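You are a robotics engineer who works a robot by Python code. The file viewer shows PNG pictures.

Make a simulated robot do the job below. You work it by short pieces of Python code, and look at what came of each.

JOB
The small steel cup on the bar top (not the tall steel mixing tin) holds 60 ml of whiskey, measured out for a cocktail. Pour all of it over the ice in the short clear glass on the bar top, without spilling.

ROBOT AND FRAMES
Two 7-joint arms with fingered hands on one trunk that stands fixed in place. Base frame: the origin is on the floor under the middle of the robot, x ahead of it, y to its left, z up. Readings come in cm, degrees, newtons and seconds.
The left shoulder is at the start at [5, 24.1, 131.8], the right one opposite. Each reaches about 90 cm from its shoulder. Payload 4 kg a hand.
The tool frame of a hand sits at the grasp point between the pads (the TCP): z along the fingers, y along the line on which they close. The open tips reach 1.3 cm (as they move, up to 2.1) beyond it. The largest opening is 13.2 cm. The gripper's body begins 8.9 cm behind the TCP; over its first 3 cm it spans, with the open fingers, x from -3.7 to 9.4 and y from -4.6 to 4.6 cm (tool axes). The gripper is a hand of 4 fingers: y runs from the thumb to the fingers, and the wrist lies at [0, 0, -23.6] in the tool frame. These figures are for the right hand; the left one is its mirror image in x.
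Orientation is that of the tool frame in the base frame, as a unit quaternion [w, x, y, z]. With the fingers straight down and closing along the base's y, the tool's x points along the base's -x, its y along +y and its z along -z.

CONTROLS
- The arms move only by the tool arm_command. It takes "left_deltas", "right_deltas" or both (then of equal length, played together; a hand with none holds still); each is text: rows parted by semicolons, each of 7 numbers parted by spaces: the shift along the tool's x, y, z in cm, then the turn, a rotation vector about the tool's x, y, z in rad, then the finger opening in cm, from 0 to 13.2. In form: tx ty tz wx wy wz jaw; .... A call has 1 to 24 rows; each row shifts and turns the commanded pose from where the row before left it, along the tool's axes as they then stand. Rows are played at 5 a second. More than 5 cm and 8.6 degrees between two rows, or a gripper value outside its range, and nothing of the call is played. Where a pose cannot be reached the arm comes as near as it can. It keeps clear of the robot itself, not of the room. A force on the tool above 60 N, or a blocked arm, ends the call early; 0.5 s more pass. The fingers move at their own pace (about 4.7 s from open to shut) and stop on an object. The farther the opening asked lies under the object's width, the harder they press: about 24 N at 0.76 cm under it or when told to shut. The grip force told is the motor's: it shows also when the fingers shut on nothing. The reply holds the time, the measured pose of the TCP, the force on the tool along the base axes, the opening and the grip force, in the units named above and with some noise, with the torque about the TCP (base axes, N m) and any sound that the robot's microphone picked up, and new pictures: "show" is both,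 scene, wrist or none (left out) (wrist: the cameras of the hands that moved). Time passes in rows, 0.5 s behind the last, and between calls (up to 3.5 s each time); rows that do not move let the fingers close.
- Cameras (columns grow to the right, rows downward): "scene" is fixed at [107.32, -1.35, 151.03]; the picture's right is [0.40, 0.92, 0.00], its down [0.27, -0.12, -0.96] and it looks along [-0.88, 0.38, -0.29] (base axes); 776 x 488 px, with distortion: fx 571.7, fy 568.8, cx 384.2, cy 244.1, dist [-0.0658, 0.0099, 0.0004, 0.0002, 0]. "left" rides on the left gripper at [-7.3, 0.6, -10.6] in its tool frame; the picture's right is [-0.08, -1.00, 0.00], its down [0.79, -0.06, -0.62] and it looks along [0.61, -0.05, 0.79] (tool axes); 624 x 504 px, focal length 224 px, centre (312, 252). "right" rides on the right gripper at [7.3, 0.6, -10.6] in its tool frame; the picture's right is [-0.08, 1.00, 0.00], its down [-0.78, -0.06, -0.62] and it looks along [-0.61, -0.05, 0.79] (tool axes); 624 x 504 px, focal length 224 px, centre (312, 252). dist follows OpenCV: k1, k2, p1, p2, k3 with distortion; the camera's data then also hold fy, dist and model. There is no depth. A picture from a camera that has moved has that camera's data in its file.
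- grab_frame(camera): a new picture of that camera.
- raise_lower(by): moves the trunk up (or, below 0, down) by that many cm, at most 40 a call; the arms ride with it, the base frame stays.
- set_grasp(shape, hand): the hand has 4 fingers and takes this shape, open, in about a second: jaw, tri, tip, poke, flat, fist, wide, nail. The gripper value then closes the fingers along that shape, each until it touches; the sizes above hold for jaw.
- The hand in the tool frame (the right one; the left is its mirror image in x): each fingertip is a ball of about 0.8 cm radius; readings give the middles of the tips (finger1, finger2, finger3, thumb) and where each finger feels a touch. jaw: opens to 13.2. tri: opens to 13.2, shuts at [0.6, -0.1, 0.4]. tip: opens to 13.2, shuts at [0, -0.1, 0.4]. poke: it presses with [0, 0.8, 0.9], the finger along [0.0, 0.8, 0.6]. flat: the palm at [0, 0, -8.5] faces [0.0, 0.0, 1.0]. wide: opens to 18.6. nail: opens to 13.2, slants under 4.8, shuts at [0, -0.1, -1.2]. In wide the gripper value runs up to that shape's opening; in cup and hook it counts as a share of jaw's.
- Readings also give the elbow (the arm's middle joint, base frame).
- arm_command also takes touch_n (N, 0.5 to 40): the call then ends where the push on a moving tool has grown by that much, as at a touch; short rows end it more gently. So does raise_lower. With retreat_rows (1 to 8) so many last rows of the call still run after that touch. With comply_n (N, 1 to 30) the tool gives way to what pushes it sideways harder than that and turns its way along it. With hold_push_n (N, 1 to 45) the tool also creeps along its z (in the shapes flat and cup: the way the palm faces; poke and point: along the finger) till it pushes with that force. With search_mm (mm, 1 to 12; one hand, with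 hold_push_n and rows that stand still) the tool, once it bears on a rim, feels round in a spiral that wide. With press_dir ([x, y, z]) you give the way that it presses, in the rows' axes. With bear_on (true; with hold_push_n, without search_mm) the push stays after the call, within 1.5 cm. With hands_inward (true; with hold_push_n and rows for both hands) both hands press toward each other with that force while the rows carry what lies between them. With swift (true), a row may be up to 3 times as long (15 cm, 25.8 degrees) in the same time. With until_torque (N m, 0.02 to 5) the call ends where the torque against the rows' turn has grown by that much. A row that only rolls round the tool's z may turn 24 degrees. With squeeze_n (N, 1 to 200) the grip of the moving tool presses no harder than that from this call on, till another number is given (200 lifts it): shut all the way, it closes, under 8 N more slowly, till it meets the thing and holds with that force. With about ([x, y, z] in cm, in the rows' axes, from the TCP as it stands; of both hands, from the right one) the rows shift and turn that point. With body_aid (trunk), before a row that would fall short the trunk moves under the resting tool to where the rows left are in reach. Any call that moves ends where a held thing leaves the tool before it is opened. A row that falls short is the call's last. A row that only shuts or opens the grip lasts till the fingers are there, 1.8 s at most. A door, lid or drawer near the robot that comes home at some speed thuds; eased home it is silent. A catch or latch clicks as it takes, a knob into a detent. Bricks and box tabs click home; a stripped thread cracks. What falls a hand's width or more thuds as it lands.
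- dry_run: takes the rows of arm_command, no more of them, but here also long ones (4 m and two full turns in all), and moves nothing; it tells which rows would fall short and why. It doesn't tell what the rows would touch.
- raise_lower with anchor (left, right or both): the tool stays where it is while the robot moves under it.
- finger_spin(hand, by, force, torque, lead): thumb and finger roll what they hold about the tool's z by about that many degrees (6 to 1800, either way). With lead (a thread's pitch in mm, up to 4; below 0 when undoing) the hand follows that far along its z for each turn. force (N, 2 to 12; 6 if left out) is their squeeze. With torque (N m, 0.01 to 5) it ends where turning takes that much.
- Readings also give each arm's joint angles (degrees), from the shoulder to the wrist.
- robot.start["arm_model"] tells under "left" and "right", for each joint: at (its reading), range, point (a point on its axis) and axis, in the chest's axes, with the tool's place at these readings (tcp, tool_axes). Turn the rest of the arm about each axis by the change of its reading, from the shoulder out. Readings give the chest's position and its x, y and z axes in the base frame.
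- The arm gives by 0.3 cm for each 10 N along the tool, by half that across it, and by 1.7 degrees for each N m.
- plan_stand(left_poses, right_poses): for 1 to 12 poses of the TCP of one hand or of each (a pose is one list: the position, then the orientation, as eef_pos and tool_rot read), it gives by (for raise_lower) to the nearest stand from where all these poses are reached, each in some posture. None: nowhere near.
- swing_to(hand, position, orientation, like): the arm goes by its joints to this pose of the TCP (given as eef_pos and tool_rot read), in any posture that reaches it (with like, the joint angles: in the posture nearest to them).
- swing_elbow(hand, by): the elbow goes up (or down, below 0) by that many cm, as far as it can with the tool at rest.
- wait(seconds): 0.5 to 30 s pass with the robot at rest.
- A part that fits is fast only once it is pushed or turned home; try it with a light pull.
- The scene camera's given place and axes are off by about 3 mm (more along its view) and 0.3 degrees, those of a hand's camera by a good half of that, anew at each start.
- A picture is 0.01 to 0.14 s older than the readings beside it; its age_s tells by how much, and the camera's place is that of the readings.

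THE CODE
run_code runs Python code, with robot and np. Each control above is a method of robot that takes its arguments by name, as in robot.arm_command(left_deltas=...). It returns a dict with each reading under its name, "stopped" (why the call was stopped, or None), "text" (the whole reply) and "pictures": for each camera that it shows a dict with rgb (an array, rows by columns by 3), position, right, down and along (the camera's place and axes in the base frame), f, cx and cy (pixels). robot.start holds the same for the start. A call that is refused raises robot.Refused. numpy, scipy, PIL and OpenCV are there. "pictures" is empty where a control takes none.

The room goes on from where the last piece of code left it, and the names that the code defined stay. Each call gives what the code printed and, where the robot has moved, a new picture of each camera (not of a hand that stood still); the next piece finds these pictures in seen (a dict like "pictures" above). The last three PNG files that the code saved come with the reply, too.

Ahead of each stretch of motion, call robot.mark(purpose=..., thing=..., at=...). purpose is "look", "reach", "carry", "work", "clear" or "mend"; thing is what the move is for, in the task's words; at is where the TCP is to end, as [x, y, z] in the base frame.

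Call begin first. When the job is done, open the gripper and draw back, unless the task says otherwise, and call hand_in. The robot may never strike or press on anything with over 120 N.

Request:
begin()

```text
The code runs in /workdir/runs/start0.
clock: 0.0
left_eef_pos: [41.46, 48.32, 139.12]
left_tool_rot: [0.0, 0.0, 1.0, 0.001]
left_contact_force: [1.0, 0.1, 0.1]
left_wrist_torque: [0.0, 0.02, 0.01]
left_opening: 13.18
left_grasp_force: 0.1
left_shape: jaw
left_fingertips: [[-2.29, 7.39, 0.47], [0.04, 7.38, 0.5], [2.35, 7.43, 0.47], [0.0, -7.65, 0.36]]
left_joint angles: [150.8, -7.3, -60.5, 82.7, 28.7, -88.1, 32.7]
left_elbow: [22.91, 22.36, 160.85]
right_eef_pos: [38.88, 2.75, 144.24]
right_tool_rot: [0.0, 0.0, 1.0, 0.0]
right_contact_force: [0.4, -0.5, -0.7]
right_wrist_torque: [0.01, 0.02, 0.03]
right_opening: 13.19
right_grasp_force: 0.0
right_shape: jaw
right_fingertips: [[2.31, 7.38, 0.52], [0.04, 7.37, 0.43], [-2.37, 7.4, 0.52], [0.1, -7.44, 0.44]]
right_joint angles: [153.5, 3.3, 64.4, 74.5, -25.3, -95.5, -31.1]
right_elbow: [21.69, -23.35, 161.95]
trunk travel left (down, up): [-32.9, 2.2]
chest position: [3.02, -0.0, 131.84]
chest axes: [[1.0, 0.0, -0.0004], [0.0, 1.0, 0.0], [0.0004, 0.0, 1.0]]
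at 0 s; pictures: scene, right, left
```

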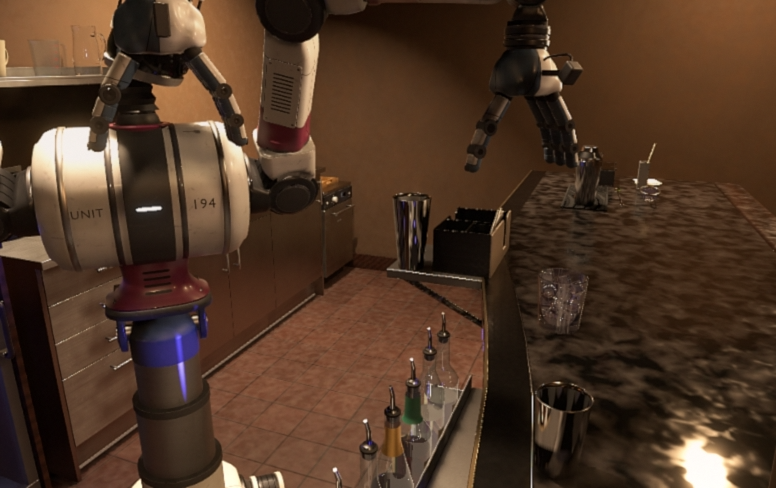

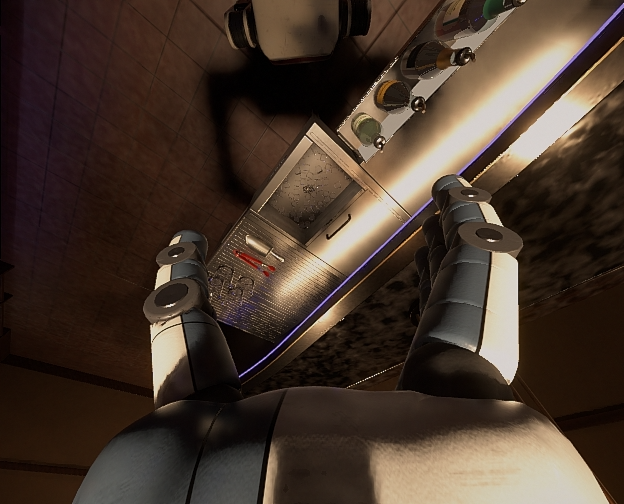

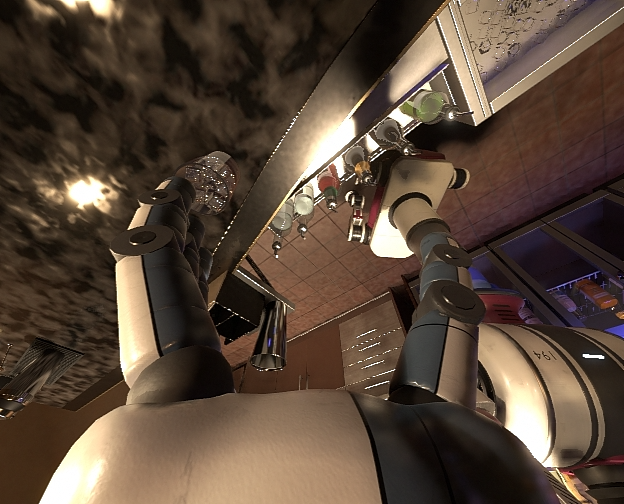

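```python
import cv2, json
from PIL import Image
S=robot.start
print(S.keys())
for k,v in S['pictures'].items():
    print(k,{a:b for a,b in v.items() if a!='rgb'})
print(S['arm_model'])
def crop(p,x0,y0,x1,y1,s,name,gamma=1.0):
    im=p['rgb'][y0:y1,x0:x1]
    im=(255*(im/255.)**gamma).astype(np.uint8)
    im=cv2.resize(im,None,fx=s,fy=s,interpolation=cv2.INTER_CUBIC)
    Image.fromarray(im).save(name)
crop(S['pictures']['scene'],500,360,630,488,8,'a.png',0.6)
crop(S['pictures']['scene'],510,245,620,355,8,'b.png',0.6)
crop(S['pictures']['left'],150,120,280,250,8,'c.png',0.6)
```

```text
dict_keys(['stopped', 'text', 'clock', 'left_eef_pos', 'left_tool_rot', 'left_contact_force', 'left_wrist_torque', 'left_opening', 'left_grasp_force', 'left_shape', 'left_fingertips', 'left_joint angles', 'left_elbow', 'right_eef_pos', 'right_tool_rot', 'right_contact_force', 'right_wrist_torque', 'right_opening', 'right_grasp_force', 'right_shape', 'right_fingertips', 'right_joint angles', 'right_elbow', 'trunk travel left (down, up)', 'chest position', 'chest axes', 'pictures', 'arm_model'])
scene {'position': array([107.32,  -1.35, 151.03]), 'right': array([0.4019, 0.9157, 0.    ]), 'down': array([ 0.2688, -0.118 , -0.956 ]), 'along': array([-0.8753,  0.3842, -0.2935]), 'f': 571.7, 'cx': 384.2, 'cy': 244.1, 'fy': 568.8, 'dist': array([-0.0658,  0.0099,  0.0004,  0.0002,  0.    ]), 'model': 'radial', 'age_s': 0.05}
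right {'position': array([ 31.49,   3.39, 154.8 ]), 'right': array([7.860e-02, 9.969e-01, 3.000e-04]), 'down': array([ 0.7851, -0.0621,  0.6163]), 'along': array([ 0.6144, -0.0482, -0.7875]), 'f': 224.1, 'cx': 312.0, 'cy': 252.0, 'age_s': 0.044}
left {'position': array([ 48.64,  48.97, 149.68]), 'right': array([ 7.930e-02, -9.968e-01,  2.000e-04]), 'down': array([-0.7856, -0.0624,  0.6156]), 'along': array([-0.6136, -0.0489, -0.7881]), 'f': 224.1, 'cx': 312.0, 'cy': 252.0, 'age_s': 0.02}
{'left': {'at': [150.8, -7.26, -60.54, 82.73, 28.68, -88.06, 32.7], 'range': [[-66.0, 170.0], [-23.0, 147.0], [-147.0, 147.0], [2.0, 144.0], [-164.0, 164.0], [-115.0, 115.0], [-172.0, 172.0]], 'point': [[2.0, 17.02, 0.0], [2.0, 24.12, 0.0], [6.98, 22.82, 8.92], [20.08, 22.41, 29.28], [26.83, 30.22, 31.61], [38.47, 48.33, 30.9], [38.48, 48.33, 25.4]], 'axis': [[0.0, -1.0, 0.0], [-0.8729, 0.0, 0.4879], [-0.484, 0.1264, -0.8659], [-0.7297, 0.4879, 0.479], [-0.5403, -0.8408, 0.0332], [0.8413, -0.5406, 0.0006], [-0.0009, -0.0003, 1.0]], 'slides': [False, False, False, False, False, False, False], 'tcp': [38.49, 48.34, 7.26], 'tool_axes': [[-1.0, 0.0004, -0.0009], [0.0004, 1.0, 0.0003], [0.0009, 0.0003, -1.0]]}, 'right': {'at': [153.46, 3.25, 64.38, 74.51, -25.29, -95.51, -31.09], 'range': [[-66.0, 170.0], [-23.0, 147.0], [-147.0, 147.0], [2.0, 144.0], [-164.0, 164.0], [-115.0, 115.0], [-172.0, 172.0]], 'point': [[2.0, -17.02, 0.0], [2.0, -24.12, 0.0], [6.59, -24.71, 9.2], [18.56, -23.33, 30.21], [24.74, -15.59, 33.92], [35.81, 2.77, 36.0], [35.82, 2.77, 30.5]], 'axis': [[0.0, -1.0, 0.0], [0.8946, 0.0, -0.4468], [0.4461, -0.0568, 0.8932], [-0.7957, 0.4317, 0.4248], [0.514, 0.8524, 0.0965], [0.8563, -0.5164, 0.0004], [0.0006, 0.0001, -1.0]], 'slides': [False, False, False, False, False, False,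 False], 'tcp': [35.83, 2.78, 12.36], 'tool_axes': [[-1.0, 0.0, -0.0006], [0.0, 1.0, 0.0001], [0.0006, 0.0001, -1.0]]}}
at 0 s; pictures: a.png, b.png, c.png
```

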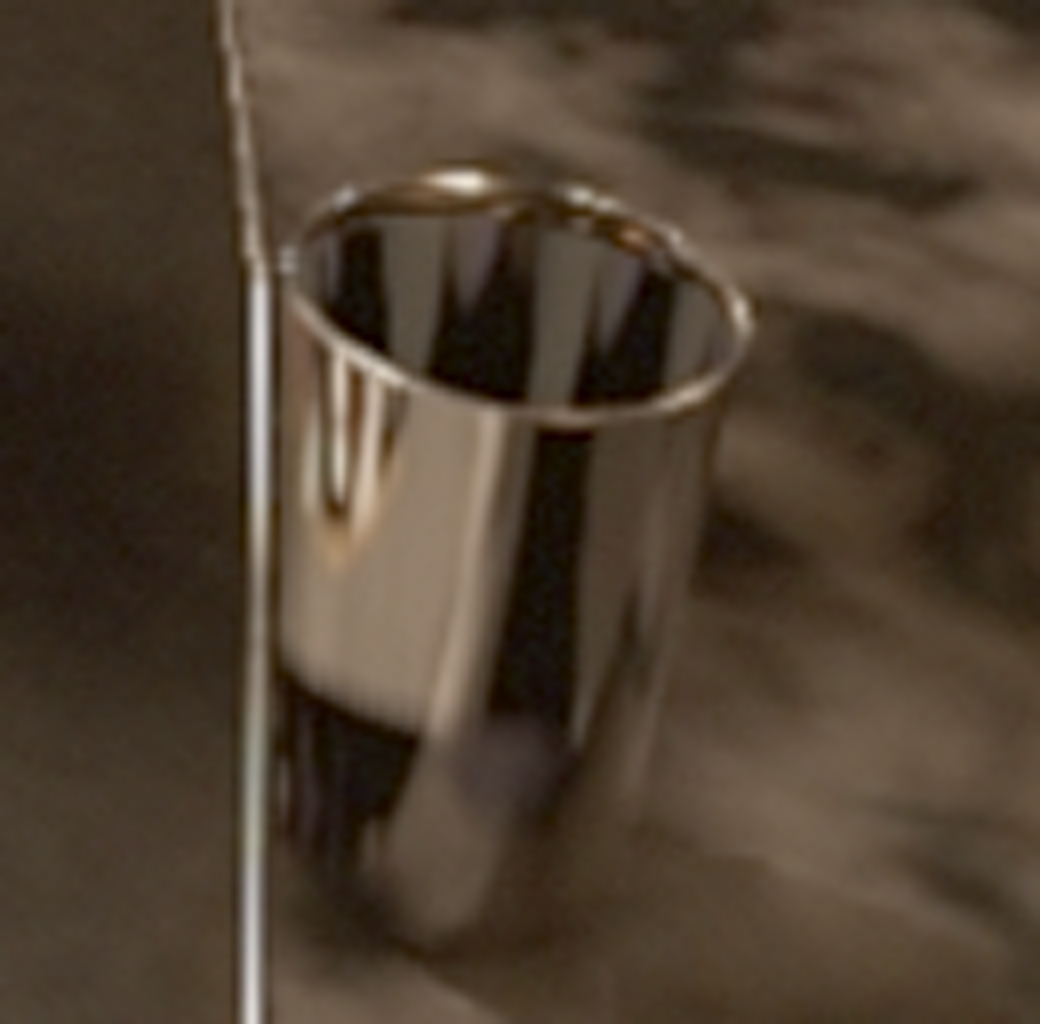

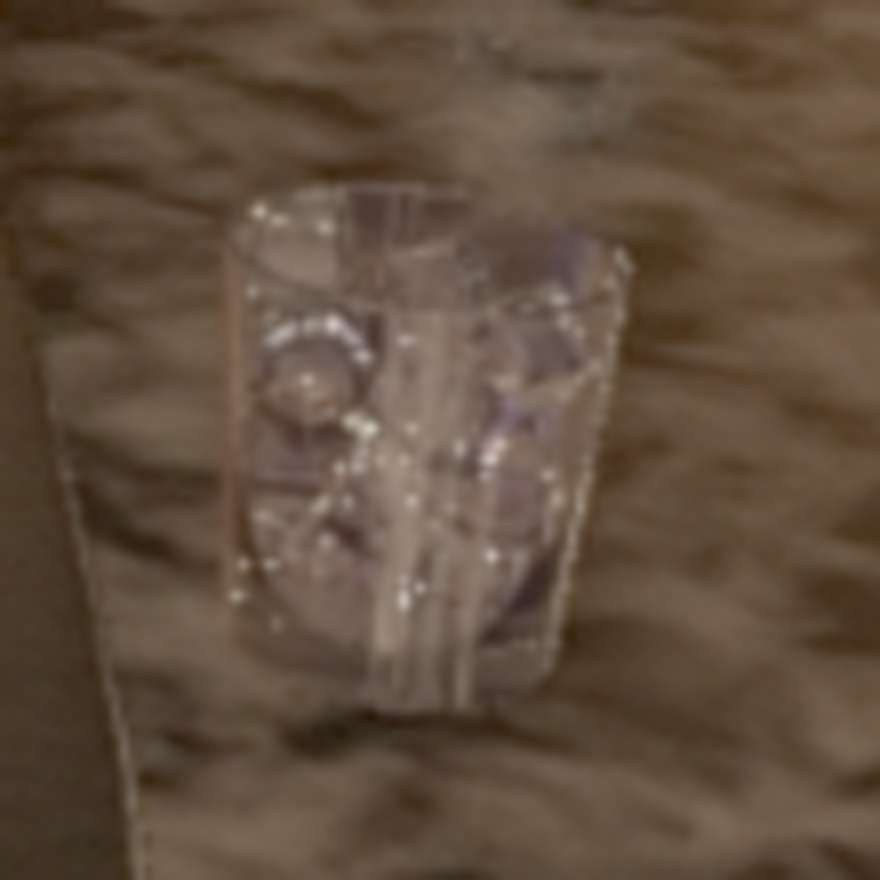

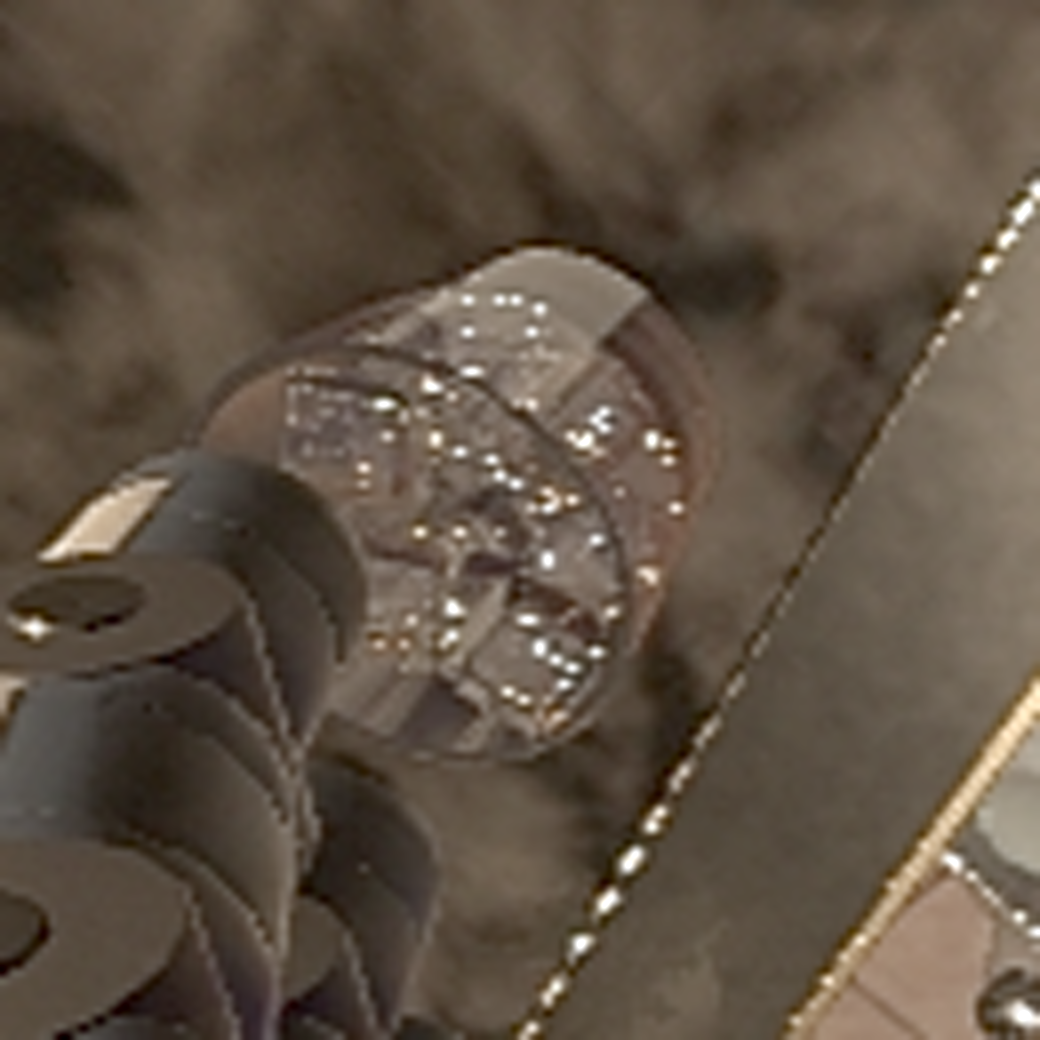

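```python
def avg(cam,n=6):
    acc=[]
    for i in range(n):
        r=robot.grab_frame(camera=cam)
        p=r['pictures'][cam]
        acc.append(p['rgb'].astype(float))
    q=dict(p); q['rgb']=np.mean(acc,0).astype(np.uint8)
    return q
def ray(p,u,v):
    fy=p.get('fy',p['f'])
    if 'dist' in p:
        K=np.array([[p['f'],0,p['cx']],[0,fy,p['cy']],[0,0,1]])
        x,y=cv2.undistortPoints(np.array([[[u,v]]],float),K,np.array(p['dist']))[0,0]
    else:
        x,y=(u-p['cx'])/p['f'],(v-p['cy'])/fy
    d=x*p['right']+y*p['down']+p['along']
    return np.array(p['position'],float),d/np.linalg.norm(d)
def proj(p,X):
    X=np.atleast_2d(X)-p['position']
    z=X@p['along'];x=X@p['right']/z;y=X@p['down']/z
    if 'dist' in p:
        k1,k2,p1,p2,k3=p['dist'];r2=x*x+y*y
        s=1+k1*r2+k2*r2**2+k3*r2**3
        x,y=x*s+2*p1*x*y+p2*(r2+2*x*x),y*s+p1*(r2+2*y*y)+2*p2*x*y
    return np.stack([x*p['f']+p['cx'],y*p.get('fy',p['f'])+p['cy']],-1)
def tri(rs):
    A=np.zeros((3,3));b=np.zeros(3)
    for o,d in rs:
        M=np.eye(3)-np.outer(d,d);A+=M;b+=M@o
    X=np.linalg.solve(A,b)
    return X,[np.linalg.norm(np.cross(X-o,d)) for o,d in rs]
def onz(p,u,v,z):
    o,d=ray(p,u,v);return o+d*(z-o[2])/d[2]
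P0={c:avg(c) for c in ['scene','left','right']}
print(tri([ray(P0['scene'],510+428/8,245+250/8),ray(P0['left'],150+410/8,120+555/8)]))
for c,n in zip(['scene','left','right'],'abc'):
    h,w=P0[c]['rgb'].shape[:2]
    crop(P0[c],0,0,w,h,2,n+'.png',0.6)
print(robot.grab_frame(camera='scene')['text'])
```

```text
(array([ 33.66591284,  65.27262678, 116.14556334]), [np.float64(0.25124417126635074), np.float64(0.25124417126637266)])
taken
at 0 s; pictures: a.png, b.png, c.png
```

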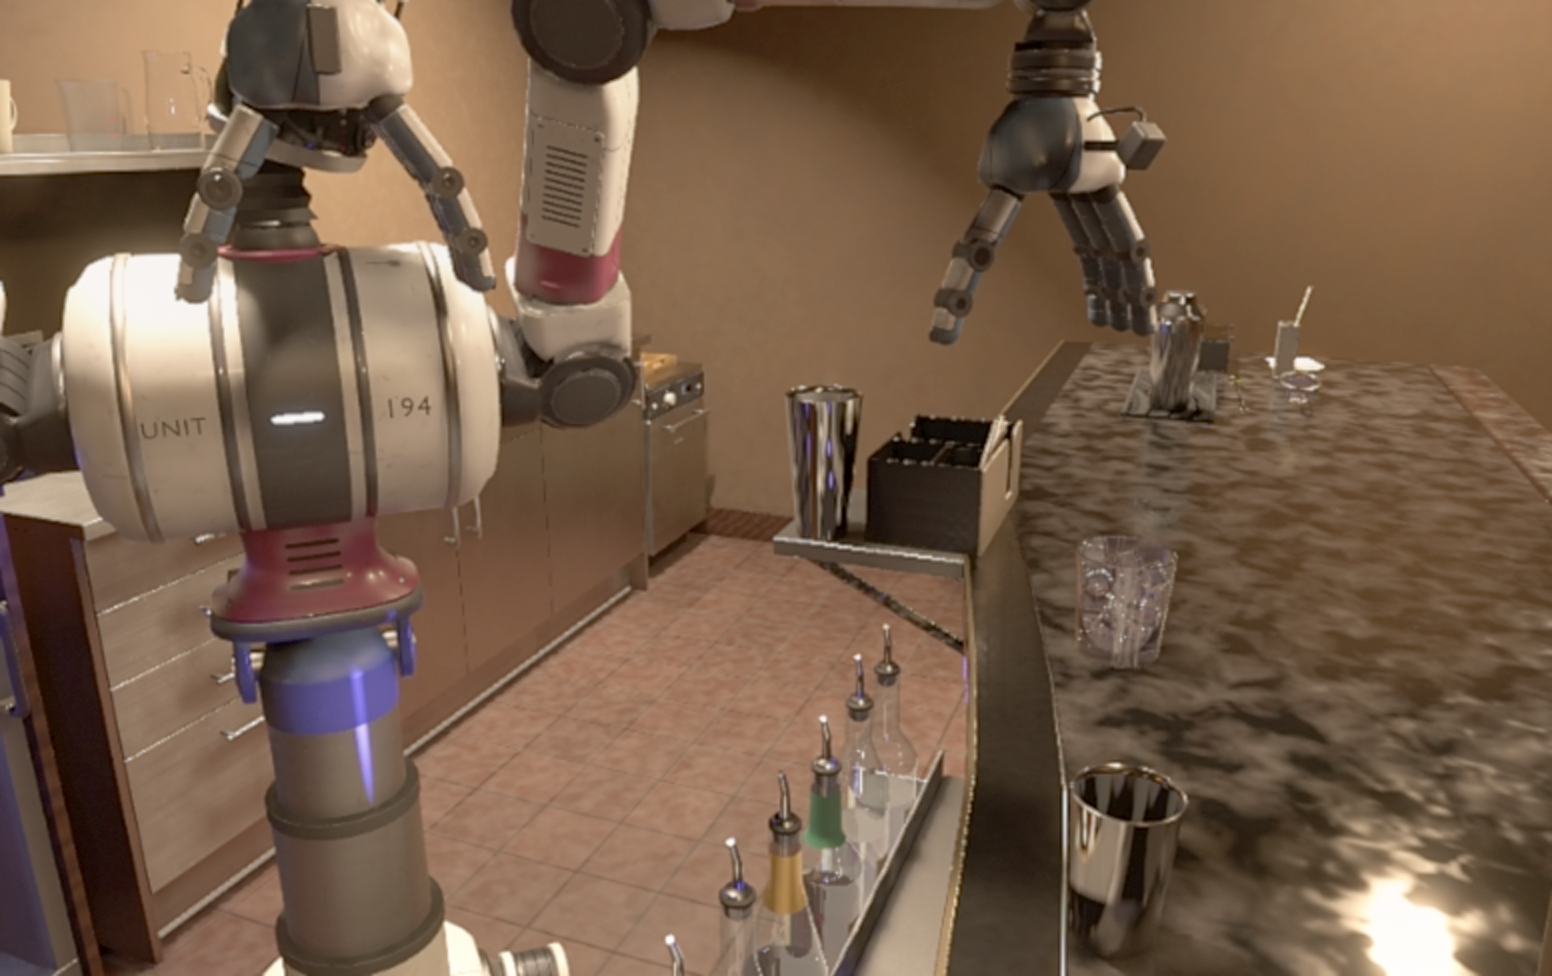

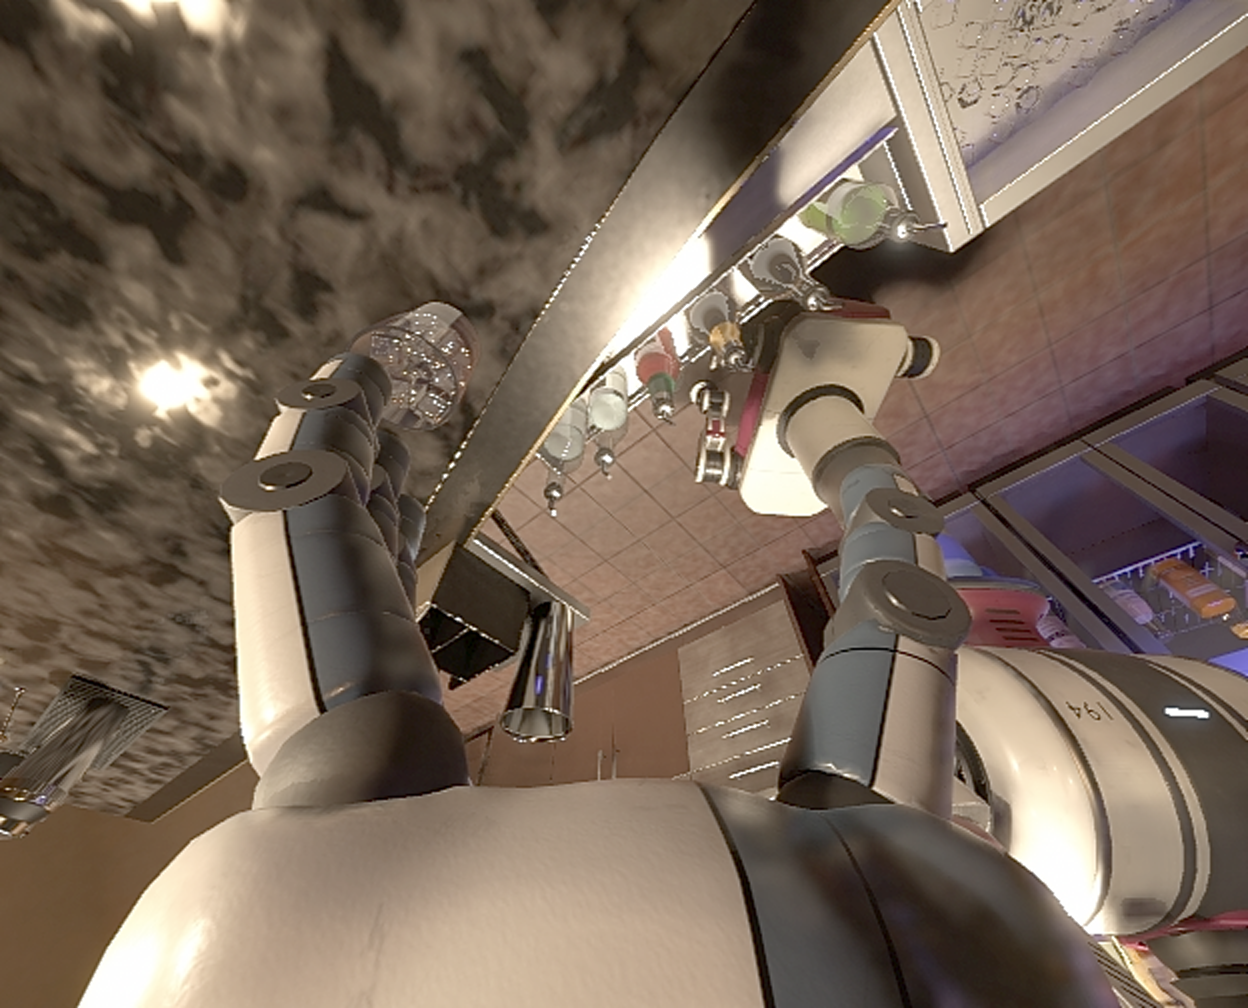

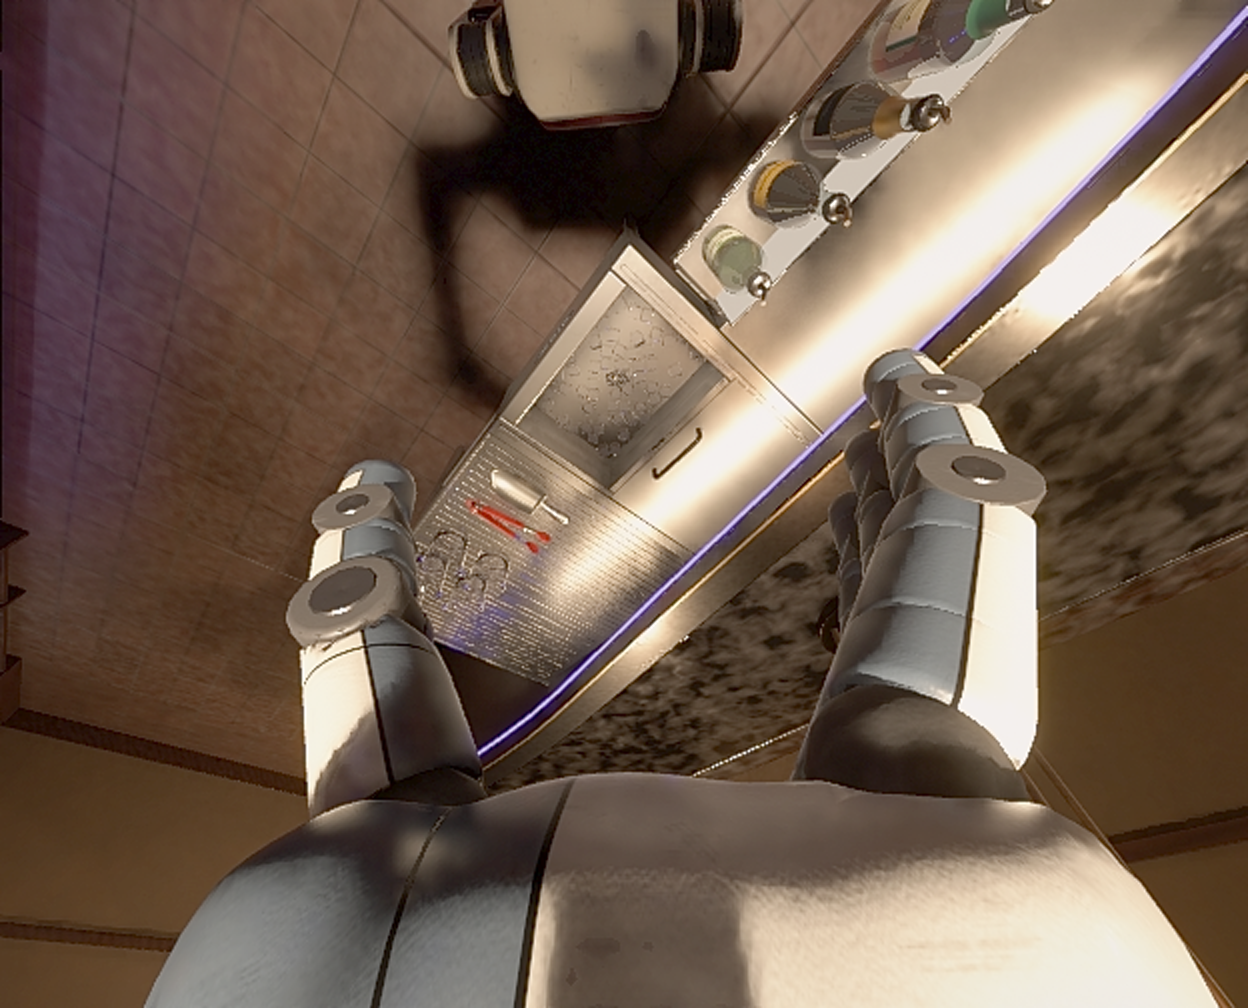

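```python
from scipy.optimize import least_squares
def ortho(p,z,x0,x1,y0,y1,s=8):
    xs=np.arange(x1,x0,-1/s); ys=np.arange(y1,y0,-1/s)
    X,Y=np.meshgrid(xs,ys,indexing='ij')
    pts=np.stack([X.ravel(),Y.ravel(),np.full(X.size,z)],1)
    uv=proj(p,pts).astype(np.float32)
    uv[((pts-p['position'])@p['along'])<1]=-1
    im=cv2.remap(p['rgb'],uv[:,0].reshape(X.shape),uv[:,1].reshape(X.shape),cv2.INTER_CUBIC)
    return im
# plane sweep on the bar's texture
for z in np.arange(104,111,0.5):
    a=ortho(P0['scene'],z,42,56,52,72,4).astype(np.float32).mean(2); b=ortho(P0['left'],z,42,56,52,72,4).astype(np.float32).mean(2)
    f=lambda a:(cv2.GaussianBlur(np.log(a+5),(0,0),1.5)-cv2.GaussianBlur(np.log(a+5),(0,0),8))
    print(z,np.corrcoef(f(a).ravel(),f(b).ravel())[0,1])
for c,n in zip(['scene','left','right'],'abc'):
    im=ortho(P0[c],107,-10,100,-20,110,8)
    Image.fromarray((255*(im/255.)**0.6).astype(np.uint8)).save(n+'.png')
for z in [114,115,116,117,118]:
    X=onz(P0['scene'],500+517/8,360+298/8,z);print(X,proj(P0['right'],X),proj(P0['left'],X))
print(onz(P0['scene'],500+450/8,360+860/8,107))
```

```text
104.0 -0.1327942032573221
104.5 -0.19701601289183882
105.0 -0.12308484246040854
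105.5 0.12257084614143576
106.0 0.4811019852417828
106.5 0.6608677481921881
107.0 0.43562100236811
107.5 0.09369980125801078
108.0 -0.09844899120610717
108.5 -0.14447079408800528
109.0 -0.13329837135797992
109.5 -0.10331507059057056
110.0 -0.034508988249009
110.5 0.09301563432118316
[ 62.24805227  41.73635013 114.        ] [[497.15486078 236.60627544]] [[ 404.23691169 -106.63285359]]
[ 63.46522612  40.5727976  115.        ] [[492.24639506 244.10098814]] [[ 426.65154984 -138.28400085]]
[ 64.68239997  39.40924508 116.        ] [[487.3412038  251.59070109]] [[ 452.92591502 -175.38537164]]
[ 65.89957383  38.24569255 117.        ] [[482.43928371 259.0754193 ]] [[ 484.15087784 -219.47735696]]
[ 67.11674768  37.08214002 118.        ] [[477.54063154 266.55514775]] [[ 521.87114705 -272.7412012 ]]
[ 65.21847087  38.90919991 107.        ]
at 0 s; pictures: a.png, b.png, c.png
```

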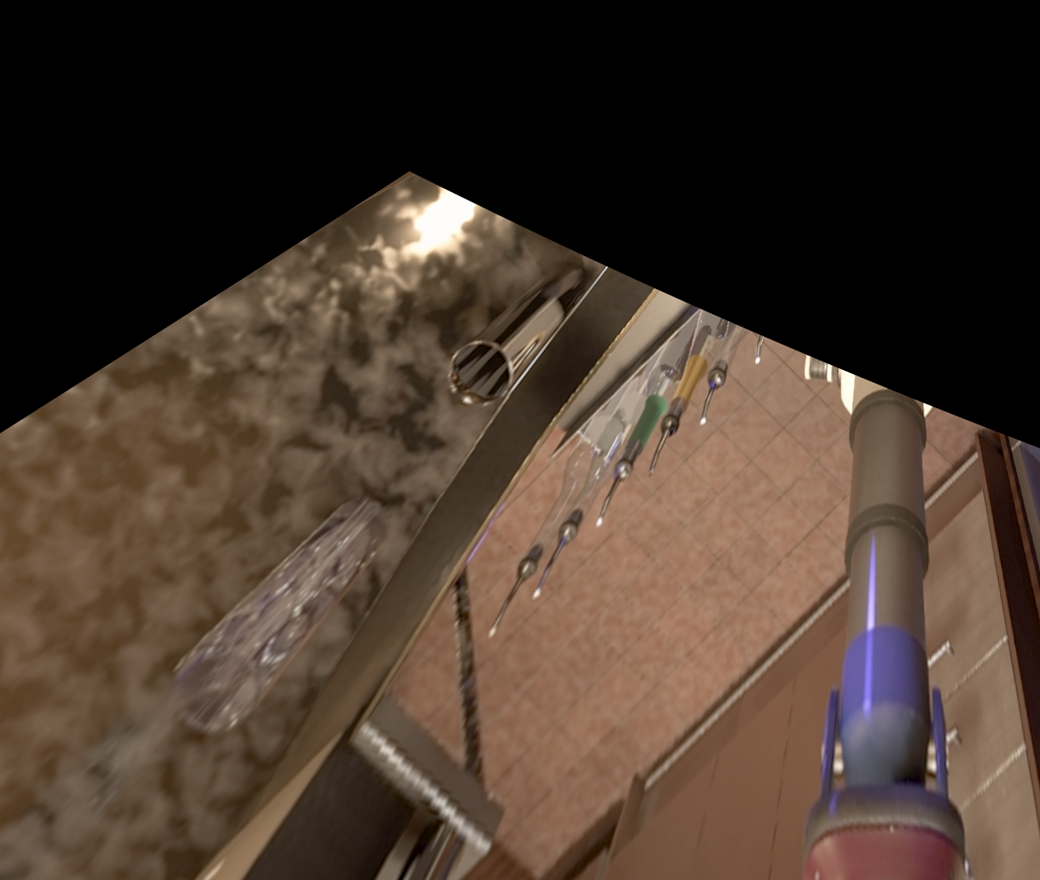

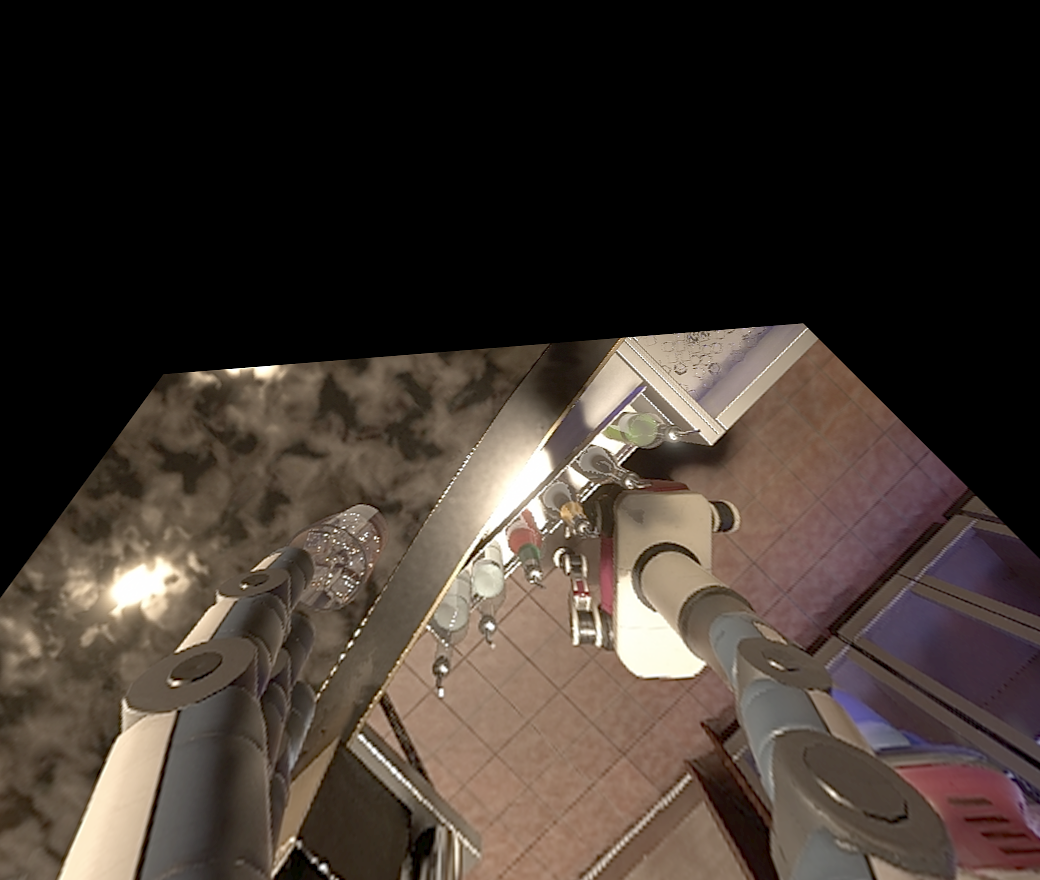

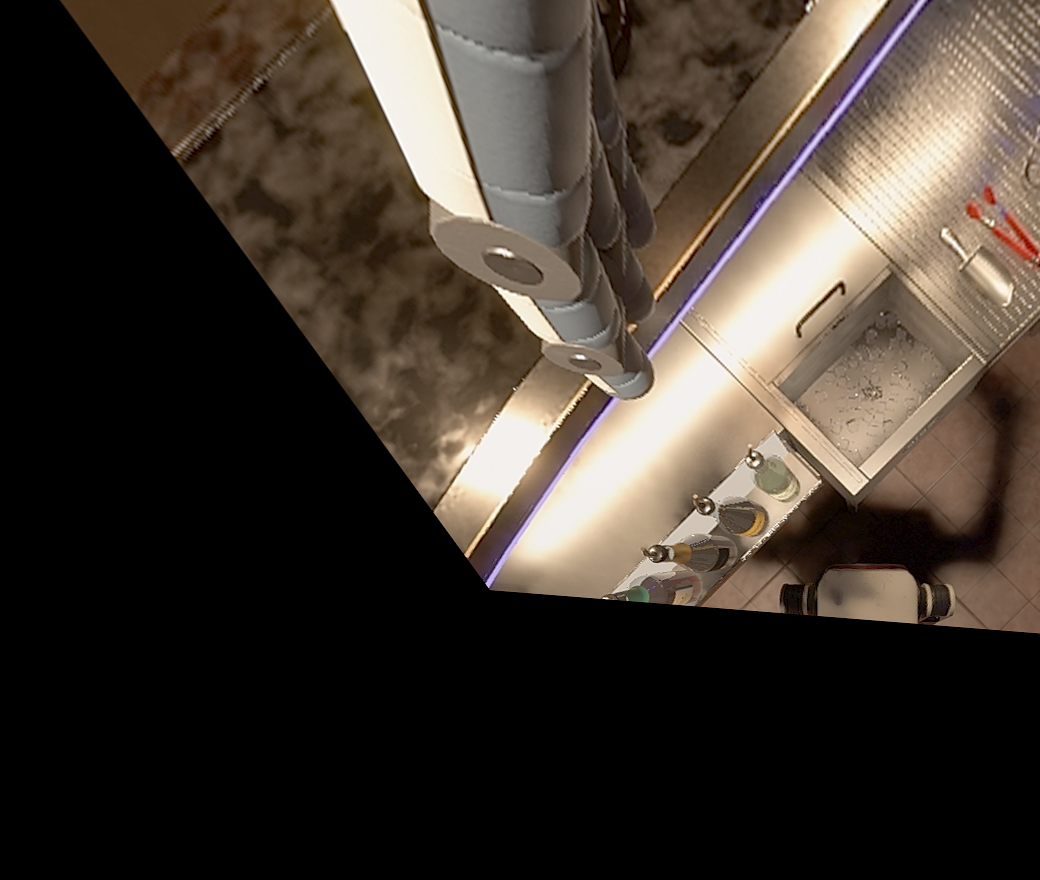

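```python
def circ(c,r,n=180,ax=None):
    t=np.linspace(0,2*np.pi,n)
    if ax is None: u,v=np.array([1.,0,0]),np.array([0,1.,0])
    else:
        ax=np.array(ax)/np.linalg.norm(ax);u=np.cross(ax,[0.3,0.5,0.1]);u/=np.linalg.norm(u);v=np.cross(ax,u)
    return np.array(c)+r*(np.outer(np.cos(t),u)+np.outer(np.sin(t),v))
def cres(p,pts,c,r,ax=None):
    uv=proj(p,circ(c,r,1500,ax))
    cen=uv.mean(0)
    out=[]
    for q in pts:
        d=np.linalg.norm(uv-q,axis=1);i=d.argmin()
        t=uv[(i+1)%1499]-uv[i-1 if i>0 else -2];t/=np.linalg.norm(t)
        n=np.array([t[1],-t[0]]);
        if n@(uv[i]-cen)<0:n=-n
        out.append((q-uv[i])@n)
    return np.array(out)
def cp(pts,x0,y0,s): return (np.array(pts,float)+0.5)/s-0.5+[x0,y0]
def over(p,x0,y0,x1,y1,s,name,curves,gamma=0.6):
    im=p['rgb'][y0:y1,x0:x1]
    im=(255*(im/255.)**gamma).astype(np.uint8)
    im=np.ascontiguousarray(cv2.resize(im,None,fx=s,fy=s,interpolation=cv2.INTER_CUBIC))
    for C in curves:
        uv=(proj(p,C)-[x0,y0]+0.5)*s-0.5
        for q in uv: cv2.circle(im,(int(round(q[0])),int(round(q[1]))),1,(0,255,0),-1)
    Image.fromarray(im).save(name)
cup_rim_s=cp([(290,262),(345,197),(460,178),(580,195),(675,238),(745,315),(700,395),(570,418),(480,405),(400,378),(320,325)],500,360,8)
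for z in [115.5,116]:
    f=least_squares(lambda x:cres(P0['scene'],cup_rim_s,[x[0],x[1],z],x[2]),[64,40,3.2]);print(z,f.x,np.abs(f.fun).max())
g_s=cp([(228,240),(260,203),(330,187),(420,186),(630,265),(590,300),(500,314),(400,310),(300,290)],510,245,8)
g_l=cp([(200,435),(260,370),(350,345),(440,365),(530,418),(595,495),(628,590),(605,690),(540,748),(440,760),(350,730)],150,120,8)
f=least_squares(lambda x:np.r_[cres(P0['scene'],g_s,x[:3],x[3]),cres(P0['left'],g_l,x[:3],x[3])],[33.7,65.3,116,4.2]);print(f.x,f.fun.round(1))
G=f.x.copy()
gc=[circ(G[:3],G[3],60),circ([G[0],G[1],106.5],3.7,60)]
over(P0['scene'],510,245,620,355,8,'b.png',gc)
over(P0['left'],150,120,280,250,8,'c.png',gc)
over(P0['scene'],500,360,630,488,8,'a.png',[circ([64.1,39.9,115.5],3.05,60),circ([64.1,39.9,106.5],2.6,60)],0.5)
```

```text
115.5 [63.85480497 40.09705002  3.14679392] 0.2694523261429945
116 [64.46647392 39.51378166  3.1025103 ] 0.26945233500400806
[ 33.34754892  65.23512273 116.16459585   4.19665425] [-1.3 -0.8 -0.2  0.3  3.   0.8 -0.1 -0.3 -0.2 -1.6 -1.3 -0.1  0.1  0.4
  0.4  0.3 -0.1  0.4  0.5  0.1]
at 0 s; pictures: b.png, c.png, a.png
```

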